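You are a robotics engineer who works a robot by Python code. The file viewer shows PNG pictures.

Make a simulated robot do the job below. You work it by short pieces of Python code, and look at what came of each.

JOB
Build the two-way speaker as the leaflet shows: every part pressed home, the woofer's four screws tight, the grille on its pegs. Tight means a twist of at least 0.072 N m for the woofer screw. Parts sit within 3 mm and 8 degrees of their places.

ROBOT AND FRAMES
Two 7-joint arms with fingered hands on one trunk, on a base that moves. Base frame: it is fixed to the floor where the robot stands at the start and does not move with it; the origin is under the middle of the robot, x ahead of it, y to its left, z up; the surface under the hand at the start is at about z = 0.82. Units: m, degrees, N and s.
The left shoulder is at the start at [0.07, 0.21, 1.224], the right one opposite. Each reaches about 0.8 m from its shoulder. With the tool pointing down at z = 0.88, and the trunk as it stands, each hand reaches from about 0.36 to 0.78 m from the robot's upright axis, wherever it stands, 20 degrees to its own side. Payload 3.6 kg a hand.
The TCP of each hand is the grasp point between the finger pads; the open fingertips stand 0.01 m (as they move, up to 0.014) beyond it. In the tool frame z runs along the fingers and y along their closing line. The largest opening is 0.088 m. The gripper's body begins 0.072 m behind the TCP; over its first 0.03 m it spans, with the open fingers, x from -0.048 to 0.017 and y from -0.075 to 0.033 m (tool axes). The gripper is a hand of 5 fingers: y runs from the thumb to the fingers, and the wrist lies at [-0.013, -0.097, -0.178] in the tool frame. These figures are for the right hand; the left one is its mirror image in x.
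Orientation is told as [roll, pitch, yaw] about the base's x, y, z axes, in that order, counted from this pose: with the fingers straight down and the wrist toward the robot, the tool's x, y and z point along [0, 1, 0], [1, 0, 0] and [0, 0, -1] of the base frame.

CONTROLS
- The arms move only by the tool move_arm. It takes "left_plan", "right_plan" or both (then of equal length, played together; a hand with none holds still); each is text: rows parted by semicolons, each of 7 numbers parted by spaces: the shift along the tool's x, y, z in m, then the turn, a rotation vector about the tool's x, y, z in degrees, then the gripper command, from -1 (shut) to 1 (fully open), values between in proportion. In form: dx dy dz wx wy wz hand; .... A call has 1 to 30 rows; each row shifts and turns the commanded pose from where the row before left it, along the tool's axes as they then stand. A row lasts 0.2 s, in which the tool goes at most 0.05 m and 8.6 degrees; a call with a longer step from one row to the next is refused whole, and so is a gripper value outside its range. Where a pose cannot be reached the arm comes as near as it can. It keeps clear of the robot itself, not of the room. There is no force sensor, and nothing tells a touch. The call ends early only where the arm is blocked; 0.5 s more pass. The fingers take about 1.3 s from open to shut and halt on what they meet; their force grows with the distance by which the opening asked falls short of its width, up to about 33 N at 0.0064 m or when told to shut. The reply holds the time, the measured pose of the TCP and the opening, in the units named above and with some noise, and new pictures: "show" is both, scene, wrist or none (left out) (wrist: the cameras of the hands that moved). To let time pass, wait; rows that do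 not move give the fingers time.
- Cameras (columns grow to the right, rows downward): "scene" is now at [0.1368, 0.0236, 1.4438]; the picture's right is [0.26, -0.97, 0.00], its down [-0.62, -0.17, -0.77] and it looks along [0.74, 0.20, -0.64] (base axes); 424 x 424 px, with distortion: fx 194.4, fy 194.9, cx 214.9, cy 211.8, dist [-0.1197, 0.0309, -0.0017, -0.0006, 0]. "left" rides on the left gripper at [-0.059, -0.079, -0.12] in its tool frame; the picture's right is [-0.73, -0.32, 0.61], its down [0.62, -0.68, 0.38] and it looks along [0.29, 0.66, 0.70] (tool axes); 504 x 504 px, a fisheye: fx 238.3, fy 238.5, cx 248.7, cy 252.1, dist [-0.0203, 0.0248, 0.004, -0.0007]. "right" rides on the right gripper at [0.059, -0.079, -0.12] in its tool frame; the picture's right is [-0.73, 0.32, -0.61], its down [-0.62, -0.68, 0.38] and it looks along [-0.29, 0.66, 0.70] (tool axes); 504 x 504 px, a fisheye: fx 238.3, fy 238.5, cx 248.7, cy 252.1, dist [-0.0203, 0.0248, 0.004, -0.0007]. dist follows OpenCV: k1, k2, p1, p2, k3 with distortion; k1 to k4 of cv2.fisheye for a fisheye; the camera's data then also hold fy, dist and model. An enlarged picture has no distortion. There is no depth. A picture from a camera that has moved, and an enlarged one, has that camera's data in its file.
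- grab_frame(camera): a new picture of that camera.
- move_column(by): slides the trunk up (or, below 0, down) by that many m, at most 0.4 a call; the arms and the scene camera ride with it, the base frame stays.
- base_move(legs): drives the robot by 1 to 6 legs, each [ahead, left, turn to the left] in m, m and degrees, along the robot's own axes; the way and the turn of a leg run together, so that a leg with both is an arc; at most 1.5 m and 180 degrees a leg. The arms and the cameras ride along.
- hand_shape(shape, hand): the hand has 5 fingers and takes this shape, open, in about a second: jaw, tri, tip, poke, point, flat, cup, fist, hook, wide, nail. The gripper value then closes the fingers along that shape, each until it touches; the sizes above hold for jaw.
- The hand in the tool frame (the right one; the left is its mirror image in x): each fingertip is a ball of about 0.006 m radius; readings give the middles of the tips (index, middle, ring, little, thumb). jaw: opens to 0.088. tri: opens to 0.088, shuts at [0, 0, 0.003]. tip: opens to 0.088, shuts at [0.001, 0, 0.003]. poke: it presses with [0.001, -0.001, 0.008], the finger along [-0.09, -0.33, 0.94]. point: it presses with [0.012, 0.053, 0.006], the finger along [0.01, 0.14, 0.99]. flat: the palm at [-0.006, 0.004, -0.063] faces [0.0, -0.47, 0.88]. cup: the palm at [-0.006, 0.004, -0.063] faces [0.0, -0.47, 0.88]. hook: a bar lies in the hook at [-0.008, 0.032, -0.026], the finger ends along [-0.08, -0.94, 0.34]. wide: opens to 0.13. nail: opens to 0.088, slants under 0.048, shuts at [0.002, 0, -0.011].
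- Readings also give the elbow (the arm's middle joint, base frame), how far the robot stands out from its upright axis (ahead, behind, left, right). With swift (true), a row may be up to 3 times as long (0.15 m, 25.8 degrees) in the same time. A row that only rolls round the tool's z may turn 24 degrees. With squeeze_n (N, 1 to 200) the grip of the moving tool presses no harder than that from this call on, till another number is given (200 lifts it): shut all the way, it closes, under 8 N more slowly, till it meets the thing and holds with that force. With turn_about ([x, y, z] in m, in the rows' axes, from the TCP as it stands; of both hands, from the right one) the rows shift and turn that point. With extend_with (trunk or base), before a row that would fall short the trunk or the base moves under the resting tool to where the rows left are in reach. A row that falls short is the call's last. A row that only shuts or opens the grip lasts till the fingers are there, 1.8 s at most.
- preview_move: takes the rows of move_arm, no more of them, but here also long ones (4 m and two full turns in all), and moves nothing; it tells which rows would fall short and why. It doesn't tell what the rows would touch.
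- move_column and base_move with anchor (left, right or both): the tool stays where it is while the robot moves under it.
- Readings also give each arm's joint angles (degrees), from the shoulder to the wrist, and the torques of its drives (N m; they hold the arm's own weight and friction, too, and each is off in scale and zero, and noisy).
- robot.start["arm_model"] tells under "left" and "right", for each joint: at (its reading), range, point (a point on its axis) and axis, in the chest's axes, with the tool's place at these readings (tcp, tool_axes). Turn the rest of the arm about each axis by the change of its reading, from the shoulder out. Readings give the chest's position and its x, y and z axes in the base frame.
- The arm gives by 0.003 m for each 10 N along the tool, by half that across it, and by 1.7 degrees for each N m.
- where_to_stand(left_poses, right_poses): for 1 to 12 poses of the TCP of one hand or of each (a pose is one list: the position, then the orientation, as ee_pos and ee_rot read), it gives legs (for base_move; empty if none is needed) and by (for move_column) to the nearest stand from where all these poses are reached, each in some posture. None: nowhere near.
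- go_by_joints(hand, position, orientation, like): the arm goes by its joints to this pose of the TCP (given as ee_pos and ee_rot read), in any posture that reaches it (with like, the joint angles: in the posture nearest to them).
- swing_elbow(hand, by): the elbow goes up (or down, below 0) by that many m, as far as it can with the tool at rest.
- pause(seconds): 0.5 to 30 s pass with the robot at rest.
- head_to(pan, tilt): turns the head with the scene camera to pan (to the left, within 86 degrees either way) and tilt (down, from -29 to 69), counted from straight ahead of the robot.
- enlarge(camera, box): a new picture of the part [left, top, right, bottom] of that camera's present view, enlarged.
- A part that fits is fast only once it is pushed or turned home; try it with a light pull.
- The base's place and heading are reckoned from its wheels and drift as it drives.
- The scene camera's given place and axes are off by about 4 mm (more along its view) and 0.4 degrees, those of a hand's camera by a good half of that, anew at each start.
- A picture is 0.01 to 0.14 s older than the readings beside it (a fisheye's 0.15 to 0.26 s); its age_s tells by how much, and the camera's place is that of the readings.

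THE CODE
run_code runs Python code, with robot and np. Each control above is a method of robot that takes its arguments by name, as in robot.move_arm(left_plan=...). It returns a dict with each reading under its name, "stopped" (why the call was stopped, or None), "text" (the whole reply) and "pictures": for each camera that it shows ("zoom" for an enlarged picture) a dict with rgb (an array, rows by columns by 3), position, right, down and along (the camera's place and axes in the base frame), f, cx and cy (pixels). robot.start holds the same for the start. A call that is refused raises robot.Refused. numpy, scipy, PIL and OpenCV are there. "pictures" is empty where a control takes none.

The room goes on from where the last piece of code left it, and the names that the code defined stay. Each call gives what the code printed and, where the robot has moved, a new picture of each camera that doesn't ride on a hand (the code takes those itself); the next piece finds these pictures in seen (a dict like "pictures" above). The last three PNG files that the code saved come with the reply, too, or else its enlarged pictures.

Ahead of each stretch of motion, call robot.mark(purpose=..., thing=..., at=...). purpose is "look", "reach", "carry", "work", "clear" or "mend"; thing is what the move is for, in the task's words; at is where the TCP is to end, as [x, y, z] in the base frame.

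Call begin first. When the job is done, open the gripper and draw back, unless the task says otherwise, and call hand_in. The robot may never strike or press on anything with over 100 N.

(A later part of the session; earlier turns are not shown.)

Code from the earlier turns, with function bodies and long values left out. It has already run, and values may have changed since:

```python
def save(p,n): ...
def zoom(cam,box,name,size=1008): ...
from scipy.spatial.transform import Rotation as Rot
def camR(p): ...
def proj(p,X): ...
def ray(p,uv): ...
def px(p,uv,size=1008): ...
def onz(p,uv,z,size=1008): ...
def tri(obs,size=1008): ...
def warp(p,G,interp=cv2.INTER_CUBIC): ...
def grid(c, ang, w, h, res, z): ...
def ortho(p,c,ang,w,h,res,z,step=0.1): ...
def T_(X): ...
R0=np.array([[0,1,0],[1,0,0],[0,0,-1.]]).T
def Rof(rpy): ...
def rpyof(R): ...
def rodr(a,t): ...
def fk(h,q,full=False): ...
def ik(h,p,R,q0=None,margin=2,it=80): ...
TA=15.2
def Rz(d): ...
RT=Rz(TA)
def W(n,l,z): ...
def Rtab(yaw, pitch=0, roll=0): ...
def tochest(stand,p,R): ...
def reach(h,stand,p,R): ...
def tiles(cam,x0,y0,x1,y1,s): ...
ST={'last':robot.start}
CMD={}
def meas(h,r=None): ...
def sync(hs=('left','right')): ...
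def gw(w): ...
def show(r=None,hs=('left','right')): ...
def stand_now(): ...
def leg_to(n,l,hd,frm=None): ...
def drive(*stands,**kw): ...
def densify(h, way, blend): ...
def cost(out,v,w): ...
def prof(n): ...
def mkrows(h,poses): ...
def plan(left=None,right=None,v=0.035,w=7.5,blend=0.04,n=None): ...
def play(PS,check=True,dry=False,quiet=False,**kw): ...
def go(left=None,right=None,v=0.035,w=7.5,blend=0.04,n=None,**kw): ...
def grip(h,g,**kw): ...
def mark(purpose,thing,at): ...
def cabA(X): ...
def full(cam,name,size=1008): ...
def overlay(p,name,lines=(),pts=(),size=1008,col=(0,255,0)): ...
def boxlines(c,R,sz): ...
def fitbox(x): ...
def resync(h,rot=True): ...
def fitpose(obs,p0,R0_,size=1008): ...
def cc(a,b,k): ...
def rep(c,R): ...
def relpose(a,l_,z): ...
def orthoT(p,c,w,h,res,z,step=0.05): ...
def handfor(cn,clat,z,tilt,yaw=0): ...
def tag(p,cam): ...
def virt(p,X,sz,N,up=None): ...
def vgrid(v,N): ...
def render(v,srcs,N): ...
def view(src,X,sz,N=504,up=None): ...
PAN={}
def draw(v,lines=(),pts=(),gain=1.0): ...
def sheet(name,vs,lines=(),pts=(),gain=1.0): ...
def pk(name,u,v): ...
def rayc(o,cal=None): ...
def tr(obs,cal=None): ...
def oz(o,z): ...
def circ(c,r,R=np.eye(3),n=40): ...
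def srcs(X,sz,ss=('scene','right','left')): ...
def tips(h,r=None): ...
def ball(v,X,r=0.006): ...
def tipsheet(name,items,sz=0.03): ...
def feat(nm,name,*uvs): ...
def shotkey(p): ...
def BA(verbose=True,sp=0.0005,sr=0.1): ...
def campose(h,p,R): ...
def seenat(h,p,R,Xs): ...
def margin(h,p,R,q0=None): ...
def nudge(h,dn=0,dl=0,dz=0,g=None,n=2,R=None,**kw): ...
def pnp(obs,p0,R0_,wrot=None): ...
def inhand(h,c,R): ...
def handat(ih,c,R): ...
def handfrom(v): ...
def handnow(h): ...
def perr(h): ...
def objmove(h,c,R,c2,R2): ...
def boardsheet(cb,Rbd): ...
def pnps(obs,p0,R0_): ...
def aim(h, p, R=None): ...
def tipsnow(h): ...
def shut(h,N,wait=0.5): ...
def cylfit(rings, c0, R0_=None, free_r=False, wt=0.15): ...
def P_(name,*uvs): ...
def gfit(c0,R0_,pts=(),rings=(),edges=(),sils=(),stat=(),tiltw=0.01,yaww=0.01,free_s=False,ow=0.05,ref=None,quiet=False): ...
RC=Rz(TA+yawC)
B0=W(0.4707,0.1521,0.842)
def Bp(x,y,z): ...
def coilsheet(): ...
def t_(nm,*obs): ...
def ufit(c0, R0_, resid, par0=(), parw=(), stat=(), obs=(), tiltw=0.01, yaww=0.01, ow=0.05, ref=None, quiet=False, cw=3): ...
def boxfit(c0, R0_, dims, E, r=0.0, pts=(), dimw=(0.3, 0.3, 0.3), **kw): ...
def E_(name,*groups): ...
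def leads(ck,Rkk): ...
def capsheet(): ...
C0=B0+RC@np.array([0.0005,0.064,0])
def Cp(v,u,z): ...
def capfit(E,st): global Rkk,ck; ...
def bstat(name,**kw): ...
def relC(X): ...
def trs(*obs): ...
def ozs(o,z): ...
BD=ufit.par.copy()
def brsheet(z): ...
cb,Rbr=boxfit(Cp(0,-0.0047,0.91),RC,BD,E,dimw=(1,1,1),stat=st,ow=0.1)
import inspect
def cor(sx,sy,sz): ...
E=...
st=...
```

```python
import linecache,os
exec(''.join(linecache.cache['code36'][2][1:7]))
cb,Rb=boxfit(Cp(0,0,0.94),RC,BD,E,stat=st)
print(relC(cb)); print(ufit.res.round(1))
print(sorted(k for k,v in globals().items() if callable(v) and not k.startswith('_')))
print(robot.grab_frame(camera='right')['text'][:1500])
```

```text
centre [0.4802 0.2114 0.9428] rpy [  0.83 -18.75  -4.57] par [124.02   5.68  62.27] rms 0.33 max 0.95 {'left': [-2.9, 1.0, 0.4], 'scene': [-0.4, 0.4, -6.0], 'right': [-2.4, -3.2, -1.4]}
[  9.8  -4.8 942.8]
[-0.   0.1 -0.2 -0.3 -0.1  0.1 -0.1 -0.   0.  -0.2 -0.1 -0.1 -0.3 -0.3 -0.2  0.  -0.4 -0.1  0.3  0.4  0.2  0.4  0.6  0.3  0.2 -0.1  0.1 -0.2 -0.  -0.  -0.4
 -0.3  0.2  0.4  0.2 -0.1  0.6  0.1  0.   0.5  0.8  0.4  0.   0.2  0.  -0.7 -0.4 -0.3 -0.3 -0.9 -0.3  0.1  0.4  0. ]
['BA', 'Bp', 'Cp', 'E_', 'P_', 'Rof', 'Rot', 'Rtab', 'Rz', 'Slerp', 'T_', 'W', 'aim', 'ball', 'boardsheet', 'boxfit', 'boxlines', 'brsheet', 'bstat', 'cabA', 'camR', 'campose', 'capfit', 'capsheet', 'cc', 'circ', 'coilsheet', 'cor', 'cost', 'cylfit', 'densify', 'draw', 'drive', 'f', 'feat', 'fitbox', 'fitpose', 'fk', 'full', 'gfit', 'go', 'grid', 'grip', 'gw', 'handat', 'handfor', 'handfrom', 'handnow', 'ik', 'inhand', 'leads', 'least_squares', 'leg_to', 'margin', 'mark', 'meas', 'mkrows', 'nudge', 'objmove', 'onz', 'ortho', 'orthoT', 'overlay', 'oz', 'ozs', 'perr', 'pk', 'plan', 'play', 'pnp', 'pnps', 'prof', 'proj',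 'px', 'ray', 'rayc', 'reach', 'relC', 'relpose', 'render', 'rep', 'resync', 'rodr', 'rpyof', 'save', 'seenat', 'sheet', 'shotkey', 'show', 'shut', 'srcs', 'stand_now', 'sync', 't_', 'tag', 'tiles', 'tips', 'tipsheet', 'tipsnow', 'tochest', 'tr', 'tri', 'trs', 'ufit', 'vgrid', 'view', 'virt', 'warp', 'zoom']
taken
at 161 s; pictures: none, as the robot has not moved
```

View /workdir/runs/start0/s1.png

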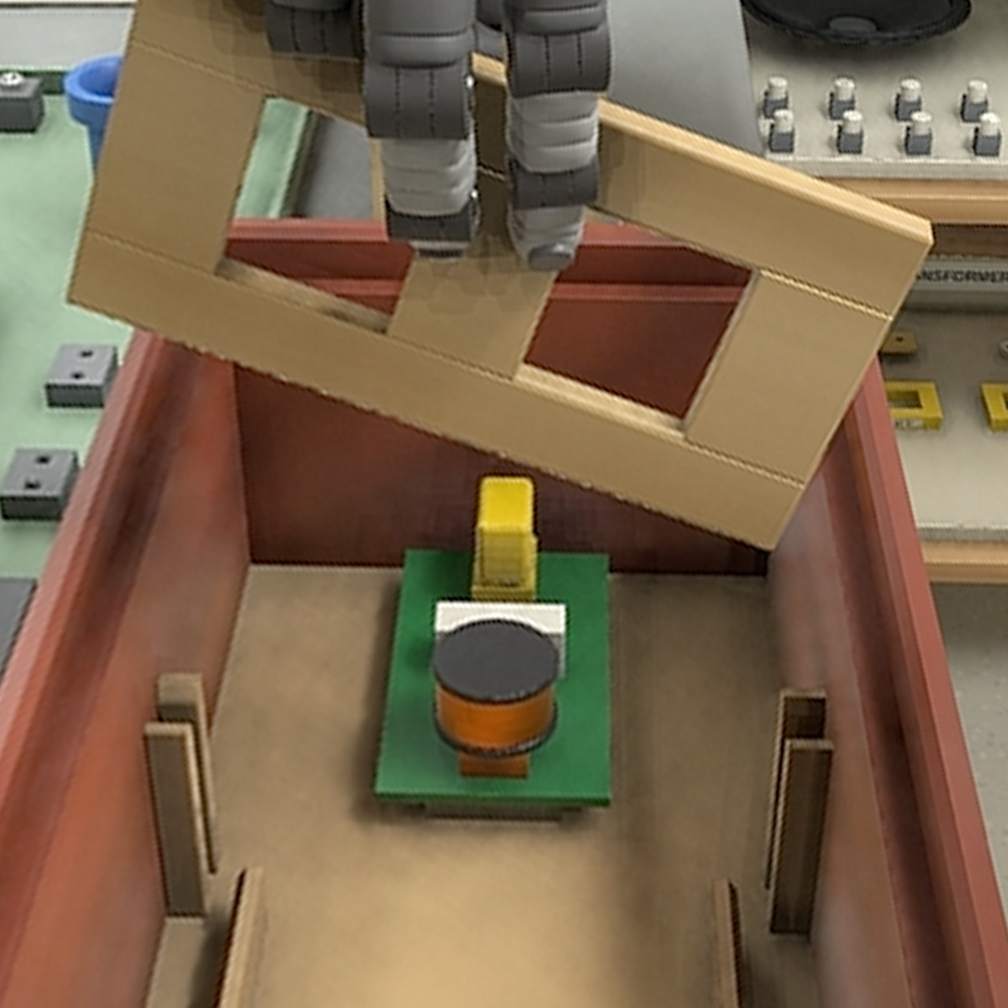

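View /workdir/runs/start0/s2.png

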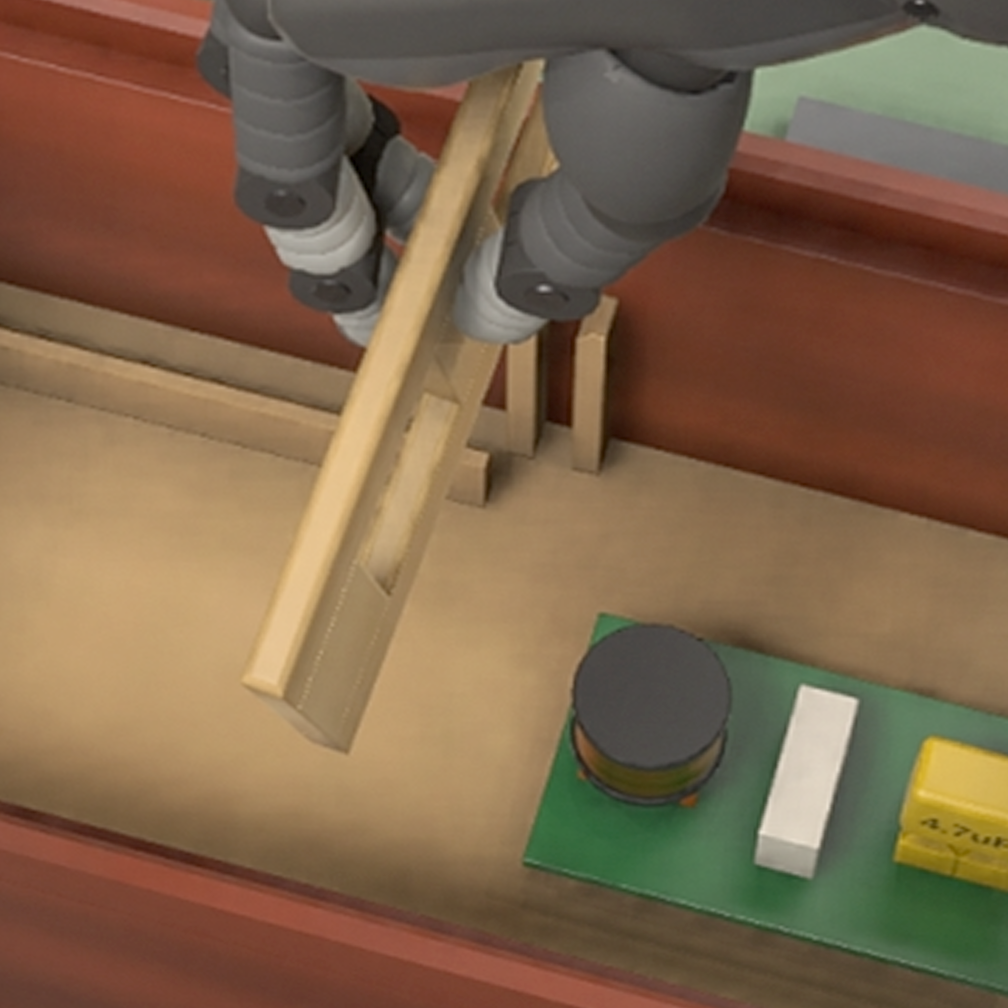

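View /workdir/runs/start0/s3.png

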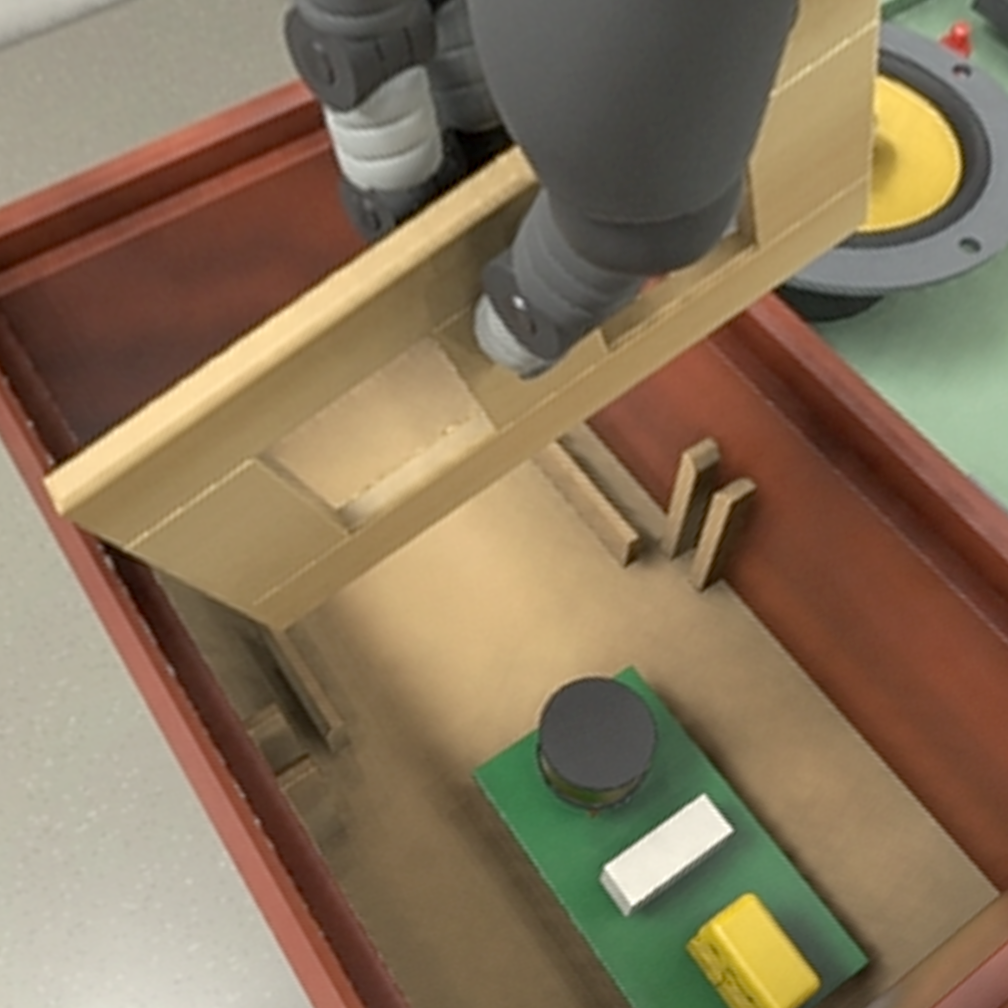

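```python
def Rbr(pitch): return RC@Rot.from_euler('y',pitch,degrees=True).as_matrix()
# brace pose in the right camera's own frame of reference
cbr=cb-ufit.off['right']; sh=W(0.0022,0,0)
print(T_(cbr))
for z,pt in ((0.925,-2.5),(0.905,-1),(0.86,0),(0.831,0)):
    p,R=objmove('right',cbr,Rb,Cp(0,-0.0047,z)-ufit.off['right'],Rbr(pt))
    print(z,T_(p),Rot.from_matrix(RT.T@R@R0.T).as_euler('xyz',degrees=True).round(1),margin('right',p,R))
p,R=objmove('right',cbr,Rb,Cp(0,-0.0047,0.925)-ufit.off['right'],Rbr(-2.5))
play(plan(right=[(p,R,None)]),dry=True)
print(ST['last']['right_fingertips'], ST['last']['right_joints'] if 'right_joints' in ST['last'] else ST['last'].keys())
```

```text
[0.4827 0.2147 0.9442]
0.925 [0.4729 0.2099 0.974 ] [16.7 -3.9 92.1] (array([ 73.,  18., -85.,  90., 105., -58., -24.]), np.float64(0.0), array([ 0.43, -0.17,  1.14]))
0.905 [0.4741 0.2099 0.954 ] [18.2 -4.  92. ] (array([ 70.,  17., -84.,  87., 105., -58., -26.]), np.float64(0.0), array([ 0.42, -0.16,  1.13]))
0.86 [0.4749 0.2099 0.909 ] [19.2 -4.  92. ] (array([ 64.,  15., -84.,  82., 103., -58., -31.]), np.float64(0.0), array([ 0.41, -0.15,  1.1 ]))
0.831 [0.4749 0.2099 0.88  ] [19.2 -4.  92. ] (array([ 61.,  14., -84.,  79., 102., -57., -35.]), np.float64(0.0), array([ 0.41, -0.15,  1.08]))
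4 rows every row is in reach
right fingertips at the last pose, as now bent (base frame): [[0.391, 0.332, 0.972], [0.407, 0.336, 0.968], [0.438, 0.331, 1.019], [0.449, 0.333, 1.021], [0.401, 0.321, 0.971]]
[[0.0084, 0.0082, 0.0042], [-0.0087, 0.006, 0.0027], [-0.0209, -0.0032, -0.055], [-0.0316, -0.0052, -0.0602], [0.0024, -0.0059, 0.0023]] dict_keys(['stopped', 'text', 'time_s', 'left_ee_pos', 'left_ee_rot', 'left_width', 'left_shape', 'left_fingertips', 'left_joint angles', 'left_joint torques', 'left_elbow', 'right_ee_pos', 'right_ee_rot', 'right_width', 'right_shape', 'right_fingertips', 'right_joint angles', 'right_joint torques', 'right_elbow', "right joints allow a turn about the tool's z of", 'trunk travel left (down, up)', 'robot x, y, heading', 'stands out', 'chest position', 'chest axes', 'head pan, tilt', 'pictures'])
at 161 s; pictures: scene
```

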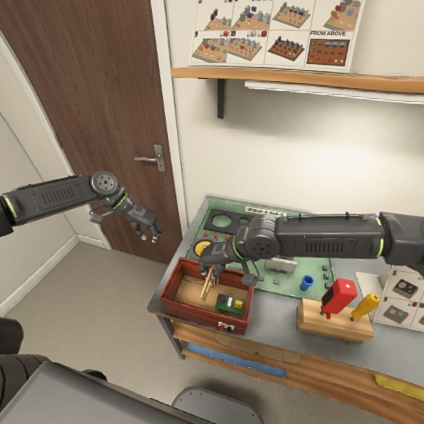

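```python
mark('mend','brace',p)
go(right=[(p,R,None)],n=6)
C0=C0+sh; B0=B0+sh
sheet('s1',[view('left',Cp(0,0,0.915),0.19,1008)],gain=1.3); sheet('s2',[view('scene',Cp(-0.0,-0.0,0.90),0.30,1008)],gain=1.3); sheet('s3',[view('right',Cp(0,0,0.915),0.21,1008)],gain=1.3)
```

```text
right T [0.4737 0.2109 0.9739] err mm [ 0.8  1.  -0.1] deg [-0.  -0.2  0.1] w 0.0012 q [ 84  17 -99  91 118 -47 -28] elb [ 0.44 -0.16  1.19]
at 163 s; pictures: scene, s1.png, s2.png, s3.png
```

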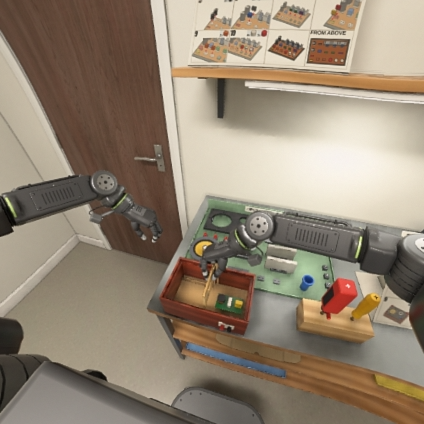

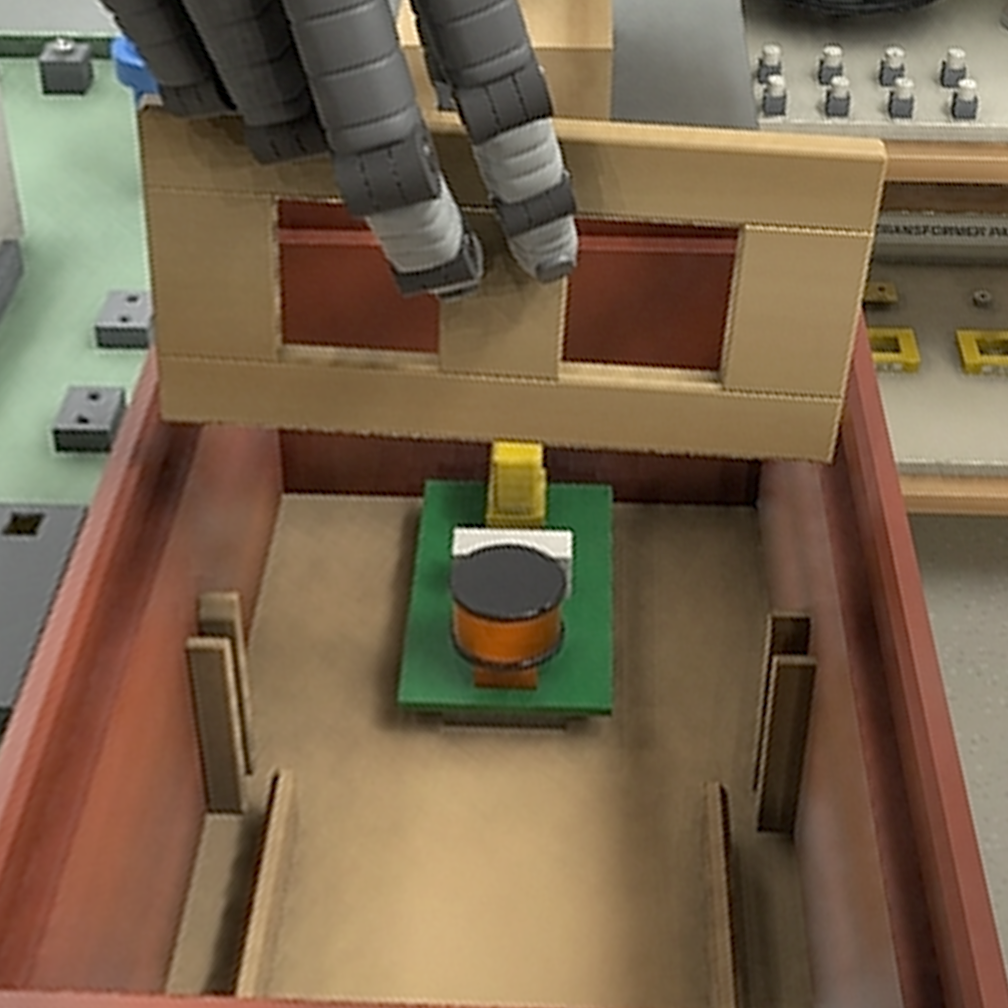

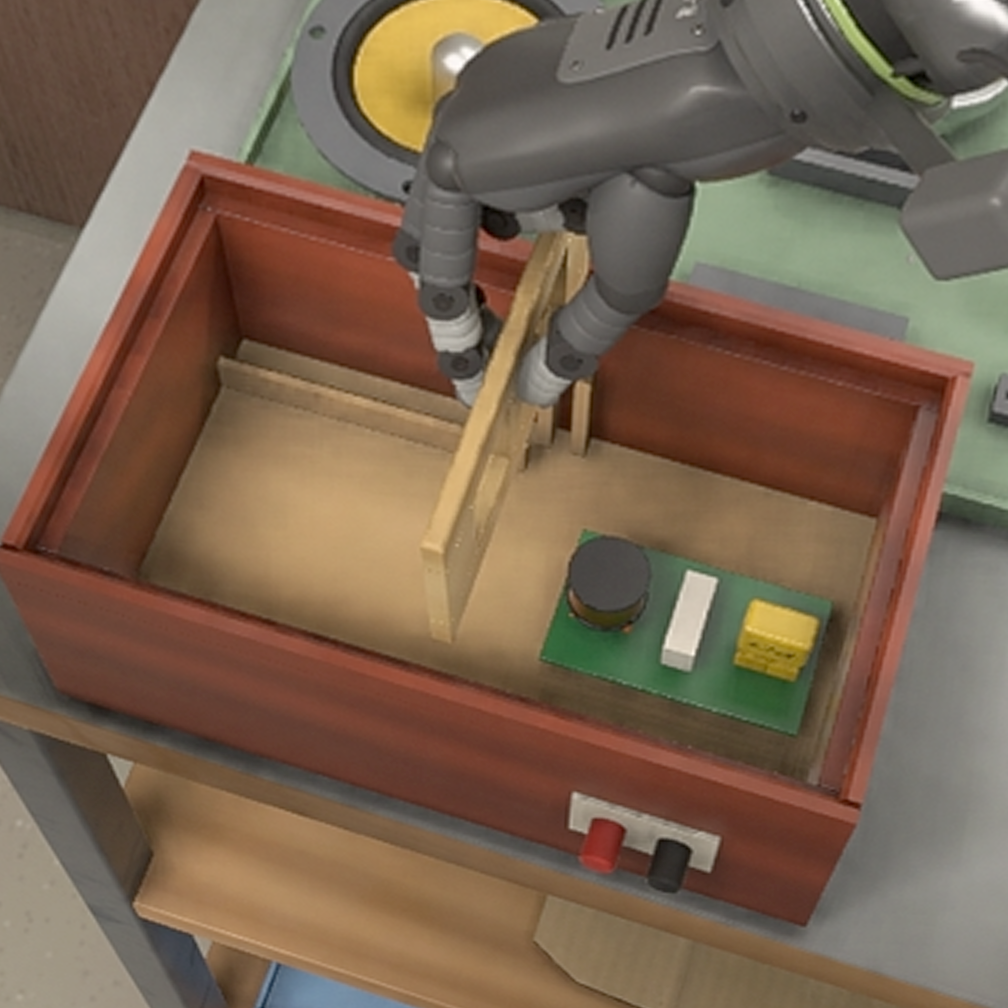

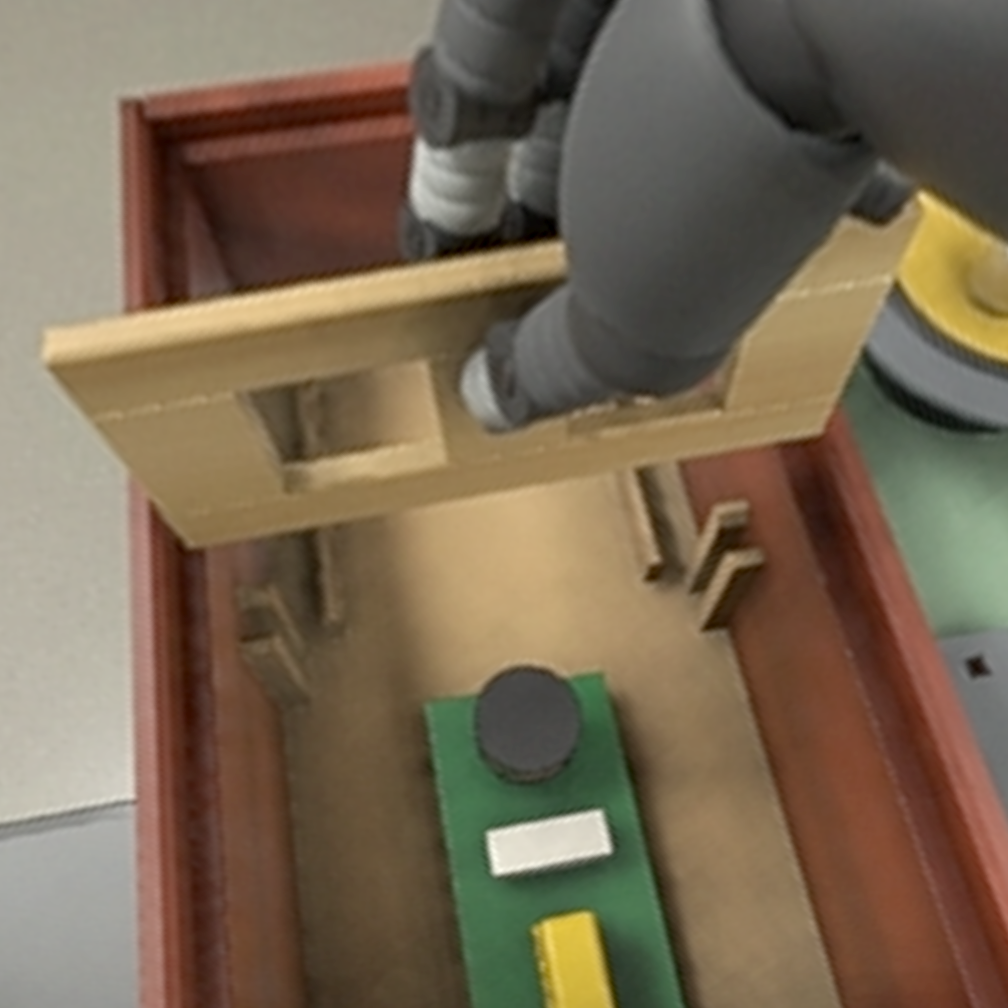

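```python
bo=RC.T@(B0-C0); print(bo)
def bl(x,y): return bo+np.array([x,y,0])
m=dict(fl=bl(.024,.042),nl=bl(-.024,.042),fr=bl(.024,-.042),nr=bl(-.024,-.042))
pts=[(pk('s2',583,531),m['fl']),(pk('s2',541,656),m['nl']),(pk('s2',832,600),m['fr']),(pk('s2',797,731),m['nr']),
(pk('s1',398,703),m['fl']),(pk('s1',612,709),m['nl']),(pk('s1',426,482),m['fr']),(pk('s1',612,486),m['nr']),(pk('s3',425,704),m['nl']),(pk('s3',604,673),m['fl']),
(pk('s2',189,152),(.07475,.1255,.919)),(pk('s2',973,365),(.07475,-.1255,.919)),(pk('s2',858,823),(-.07475,-.1255,.919)),(pk('s3',121,100),(-.07475,.1255,.919)),
(pk('s1',281,493),(.0635,-.1138,.8305)),(pk('s1',757,505),(-.0635,-.1138,.8305)),(pk('s2',241,339),(.0635,.1138,.8305))]
pts=[(o,np.array(p)-[0,0,.87]) for o,p in pts]
cq,Rq=gfit(Cp(0,0,.87),RC,pts=pts,tiltw=5); print(gfit.res.round(1)); print(T_(C0))
```

```text
[-0.0005 -0.064   0.842 ]
centre [0.4732 0.2167 0.8693] rpy [-0.   -0.05  0.42] s 1.0 rms 0.31 max 0.92 {'scene': [-0.7, -0.0, 1.4], 'left': [-0.1, 2.0, -0.0], 'right': [0.8, -2.0, -1.3]}
[ 0.4  0.5  0.3 -0.8  0.3 -0.2 -0.1 -0.1 -0.1 -0.9 -0.2 -0.4  0.1 -0.2  0.2 -0.3 -0.2  0.2  0.  -0.2  0.3  0.2 -0.1  0.1  0.1 -0.3 -0.1 -0.1  0.2  0.1  0.1
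 -0.3 -0.1  0.6  0.1  0.4  0.6  0.1  0.2  0.   0.   0.   0.2  0.4 -0.3 -0.1  0.3 -0.4  0.2 -0.5 -0.2]
[0.4726 0.2161 0.    ]
at 163 s; pictures: none, as the robot has not moved
```

```python
C0=np.r_[cq[:2],0]; RC=Rz(TA+0.45); B0=C0+RC@bo
st=[(o,Cp(*(p+[0,0,.87]))) for o,p in pts]
E=E_('s1',((1,1,0),[(162,420)]),((-1,1,0),[(832,461)]),((-1,1,1),[(886,155)]))+E_('s2',((-1,1,1),[(421,545)]),((-1,-1,1),[(441,551)]),((-1,1,0),[(431,637)]),((-1,-1,0),[(452,642)]))+E_('s3',((-1,-1,1),[(44,360)]),((-1,-1,0),[(188,549)]),((1,-1,0),[(823,436)]))
cb,Rb=boxfit(Cp(0,0,0.925),RC,BD,E,stat=st,dimw=(0.1,.3,.3))
print(relC(cb)); print(ufit.res.round(1))
for s in (1,-1): print(relC(cb+Rb@[s*ufit.par[0]/2,0,0]))
```

```text
centre [0.4738 0.2121 0.9276] rpy [-0.41 -2.14 -0.14] par [125.02   5.68  62.19] rms 0.26 max 0.88 {'left': [-0.1, 2.2, 0.8], 'scene': [-0.8, -0.0, 2.1], 'right': [0.8, -1.9, -0.8]}
[  0.6  -4.6 927.6]
[ 0.   0.   0.   0.  -0.1  0.1 -0.1  0.  -0.   0.   0.2  0.1  0.1 -0.2  0.   0.1 -0.2 -0.  -0.3  0.  -0.1 -0.1 -0.1 -0.   0.2  0.2  0.  -0.  -0.  -0.   0.4
  0.5  0.3 -0.8  0.3 -0.2 -0.1 -0.1 -0.1 -0.9 -0.2 -0.4  0.  -0.2  0.2 -0.3 -0.2  0.2  0.  -0.2  0.2  0.2 -0.   0.1  0.1 -0.3 -0.1 -0.1  0.2  0.   0.1 -0.3
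 -0.1  0.7  0.1  0.4  0.7  0.1  0.3 -0.1  0.   0.1  0.1  0.4 -0.4 -0.1  0.3 -0.4  0.1 -0.5 -0.2]
[ 63.1  -5.3 929.9]
[-61.9  -4.  925.3]
at 163 s; pictures: none, as the robot has not moved
```

```python
def brmove(v,u,z,pitch,n=None,roll=0,**kw):
    o=ufit.off['right']
    p,R=objmove('right',cb-o,Rb,Cp(v,u,z)-o,Rbr(pitch)@Rot.from_euler('x',roll,degrees=True).as_matrix())
    return p,R
p,R=brmove(-0.0001,-0.0047,0.9075,-2.0)
mark('carry','brace',Cp(0,-0.0047,0.9)+[0,0,0.01])
go(right=[(p,R,None)],n=4)
def brs2(z):
    sheet('s1',[view('left',Cp(0.063,-0.002,z),0.04),view('left',Cp(-0.063,-0.002,z),0.04),view('right',Cp(0.063,-0.007,z),0.05),view('right',Cp(-0.063,-0.007,z),0.05)],gain=1.5)
    sheet('s2',[view('left',Cp(0,0,z-0.005),0.19,1008)],gain=1.3); sheet('s3',[view('right',Cp(0,0,z),0.21,1008)],gain=1.3)
brs2(0.907)
```

```text
right T [0.4741 0.2097 0.9521] err mm [ 1.8  0.2 -1.8] deg [ 0.   0.1 -0. ] w 0.0013 q [ 82  17 -99  90 117 -46 -31] elb [ 0.44 -0.16  1.18]
at 164 s; pictures: scene, s1.png, s2.png, s3.png
```

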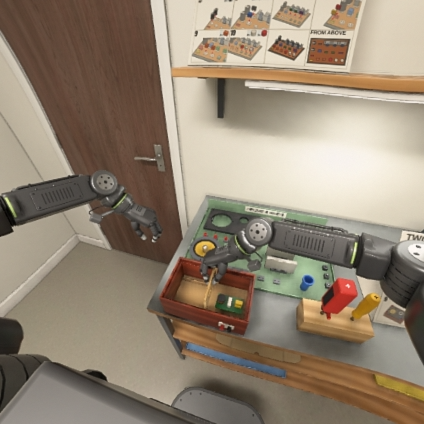

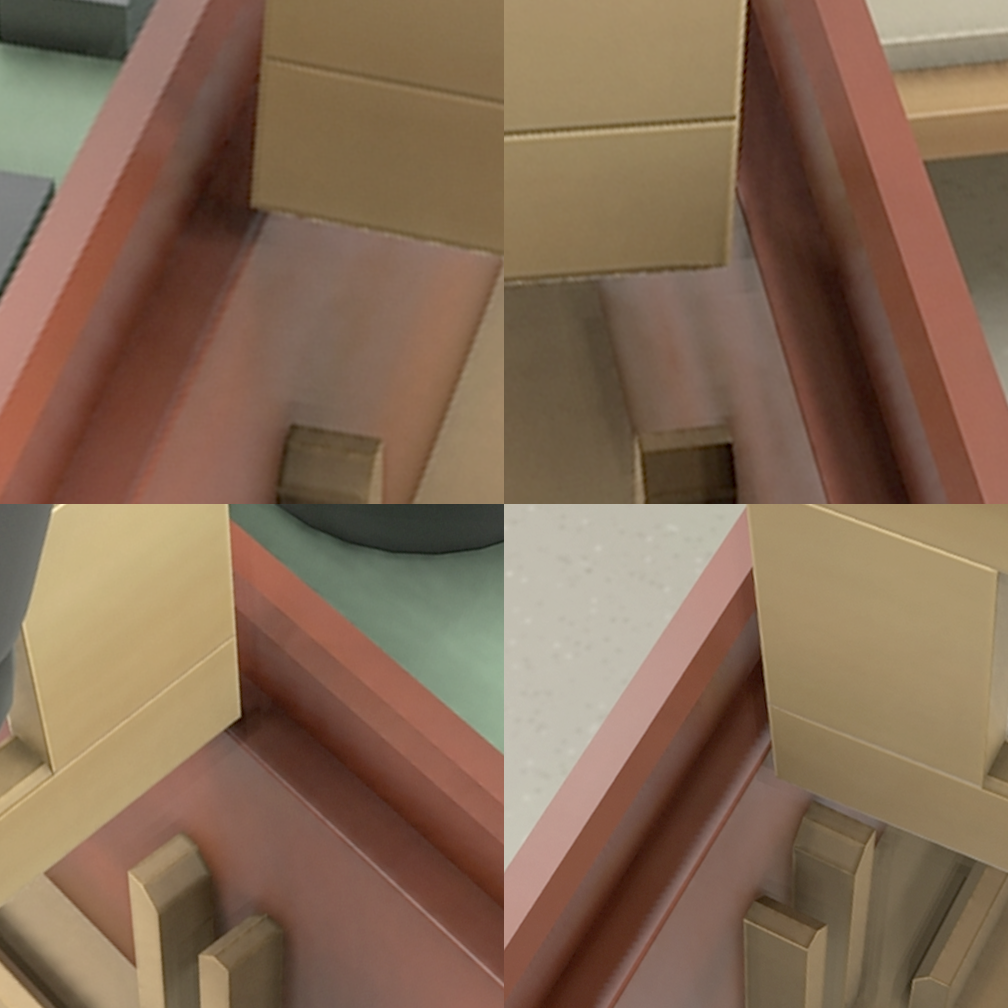

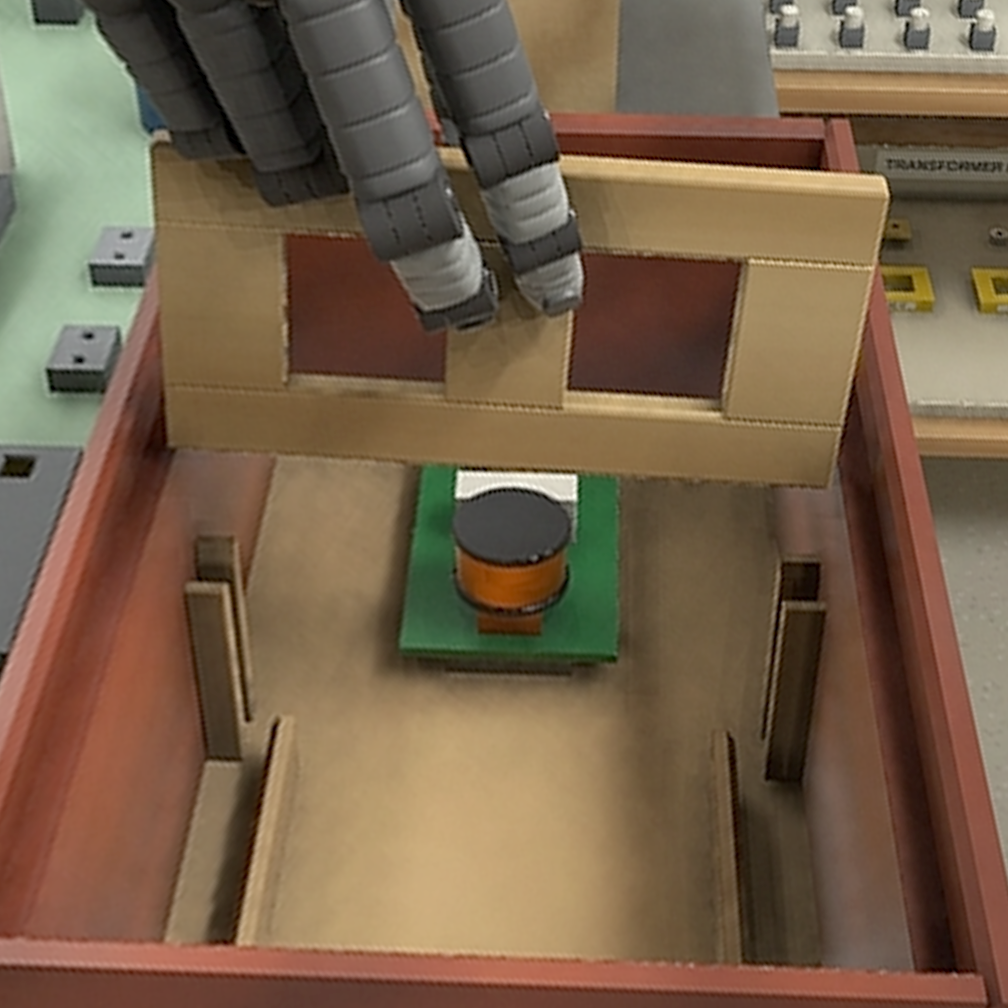

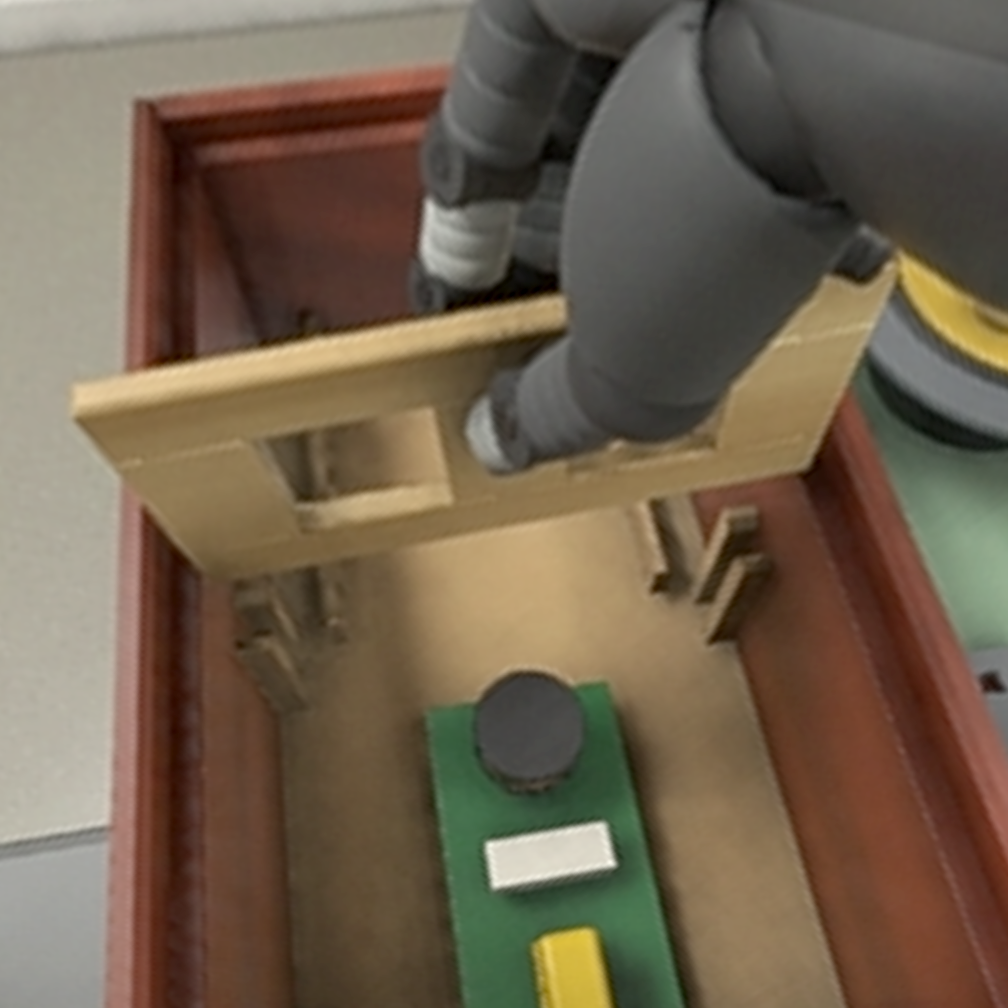

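```python
def onu(o,u):
    c,d=rayc(o); c=RC.T@(c-C0); d=RC.T@d; return (c+d*(u-c[1])/d[1])*1000
def onzc(o,z):
    c,d=rayc(o); c=RC.T@(c-C0); d=RC.T@d; return (c+d*(z-c[2])/d[2])*1000
for nm,cr,eds,u in (('L far',(251,205),[(265,215),(200,357),(135,503)],-0.0019-0.002),('L near',(726,265),[(740,205),(785,355),(830,503)],-0.0019-0.002),('R far',(242,717),[(232,728),(503,980)],-0.0075+0.002),('R near',(776,775),[(770,750),(600,1007)],-0.0075+0.002)):
    print(nm,onu(pk('s1',*cr),u).round(1),[onzc(pk('s1',*e),0.907).round(1) for e in eds])
```

```text
L far [ 63.4  -3.9 909.7] [array([ 62.9,  -6.5, 907. ]), array([ 63. ,  12.7, 907. ]), array([ 62.9,  30.8, 907. ])]
L near [-61.2  -3.9 904.1] [array([-63.1,  -7.8, 907. ]), array([-63.1,  11.9, 907. ]), array([-63.1,  29.8, 907. ])]
R far [ 63.3  -5.5 910.7] [array([ 63.4,  -3.9, 907. ]), array([ 63.2, -41.8, 907. ])]
R near [-62.   -5.5 900.6] [array([-62.2,  -6.5, 907. ]), array([-63.3, -38.2, 907. ])]
at 164 s; pictures: none, as the robot has not moved
```

```python
nudge('right',dn=-0.0015,dz=-0.0005,n=1)
sheet('s1',[view('left',Cp(0.063,-0.002,.907),0.04),view('left',Cp(-0.063,-0.002,.907),0.04),view('right',Cp(0.063,-0.007,.907),0.05),view('right',Cp(-0.063,-0.007,.907),0.05)],gain=1.5)
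```

```text
right T [0.4727 0.2099 0.952 ] err mm [ 1.9  0.4 -1.4] deg [-0.1  0.1 -0. ] w 0.0013 q [  82   17 -100   90  117  -46  -30] elb [ 0.44 -0.16  1.18]
at 165 s; pictures: scene, s1.png
```

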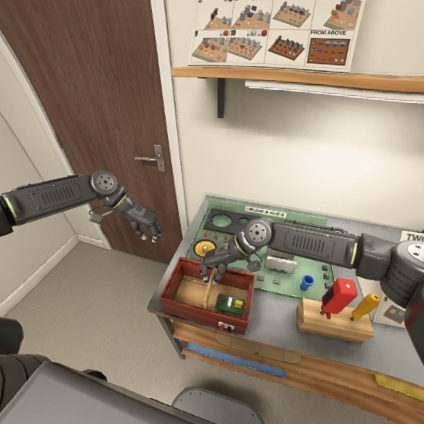

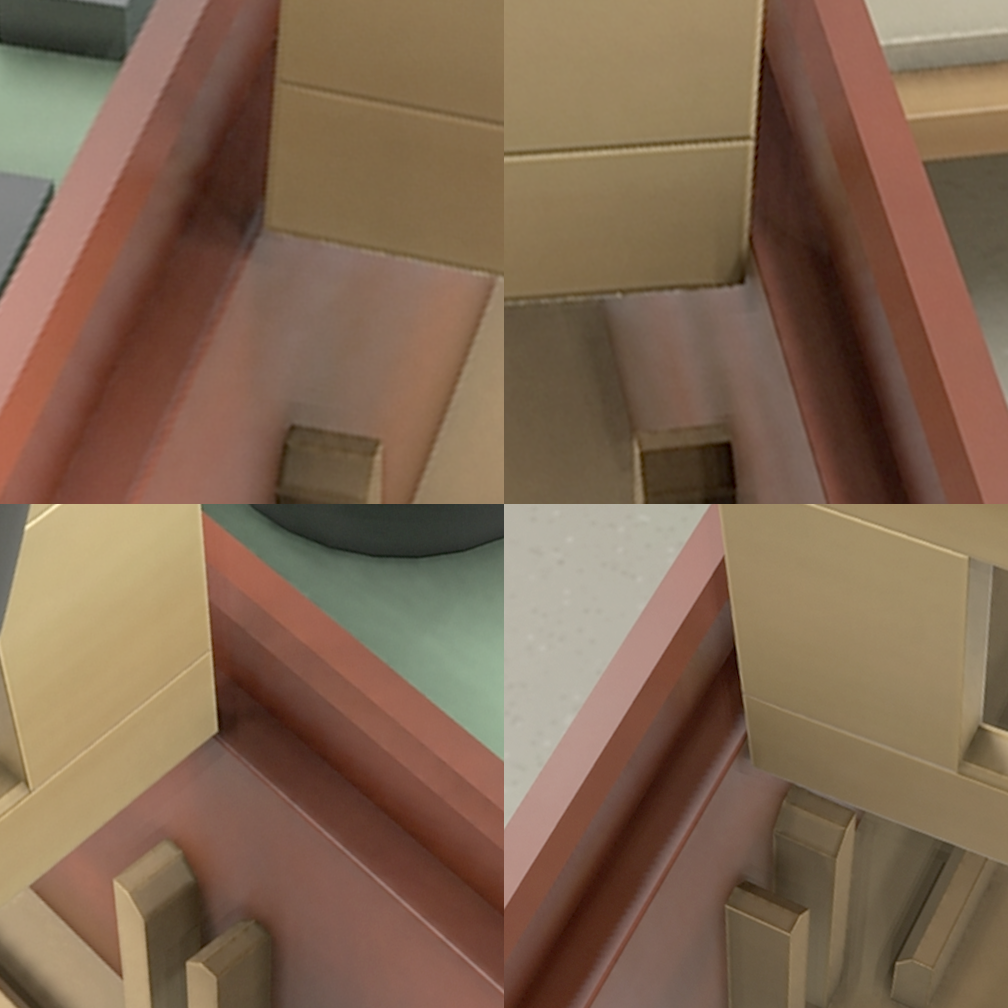

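```python
def turnabout(h,pivot,rv,shift=(0,0,0)):
    D=Rot.from_rotvec(RC@np.radians(rv)).as_matrix(); p,R=CMD[h]
    return (pivot+D@(p-pivot)+RC@np.array(shift,float),D@R)
p,R=turnabout('right',Cp(0,-0.0047,0.905),[0,1.5,0],(0,0,-0.006))
go(right=[(p,R,None)],n=3)
sheet('s1',[view('left',Cp(0.063,-0.002,.90),0.04),view('left',Cp(-0.063,-0.002,.90),0.04),view('right',Cp(0.063,-0.007,.90),0.05),view('right',Cp(-0.063,-0.007,.90),0.05)],gain=1.5)
```

```text
right T [0.4727 0.2096 0.9457] err mm [ 0.6  0.1 -1.7] deg [ 0.  -0.2 -0.1] w 0.0013 q [ 80  16 -99  88 118 -47 -32] elb [ 0.44 -0.16  1.17]
at 166 s; pictures: scene, s1.png
```

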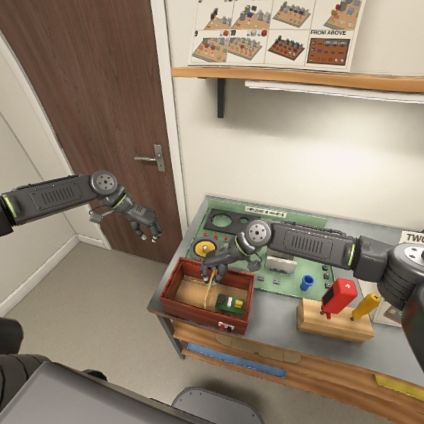

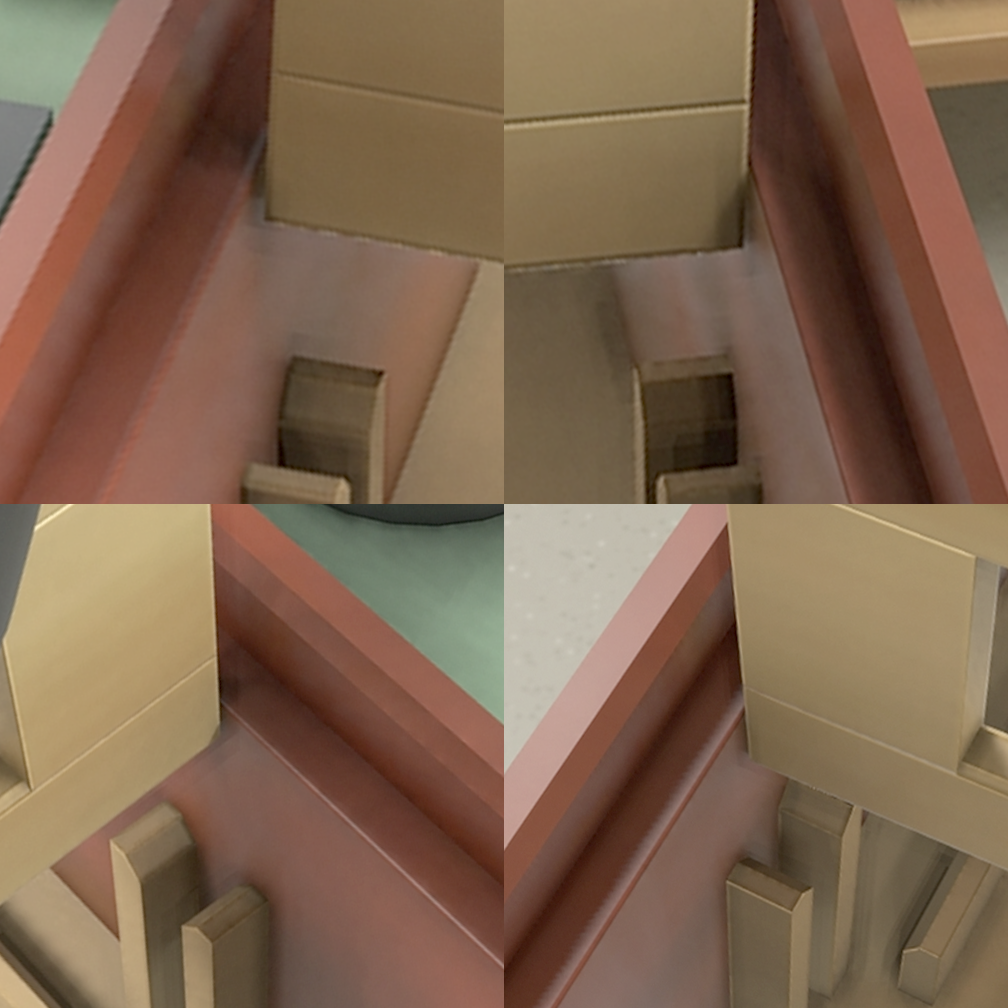

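```python
p,R=turnabout('right',Cp(0,-0.0047,0.90),[0,0.4,0],(0,0,-0.017))
go(right=[(p,R,None)],n=4)
def ribs(z=0.882):
    sheet('s1',[view('left',Cp(0.06,-0.004,z),0.04),view('left',Cp(-0.06,-0.004,z),0.04),view('right',Cp(0.06,-0.006,z),0.045),view('right',Cp(-0.06,-0.006,z),0.045)],gain=1.6)
ribs()
sheet('s2',[view('scene',Cp(0.05,-0.005,0.885),0.07,1008)],gain=1.5)
```

```text
right T [0.4729 0.2101 0.9304] err mm [ 0.5  0.5 -0.1] deg [-0.2 -0.   0. ] w 0.0016 q [ 78  16 -99  86 118 -47 -33] elb [ 0.44 -0.16  1.16]
at 167 s; pictures: scene, s1.png, s2.png
```

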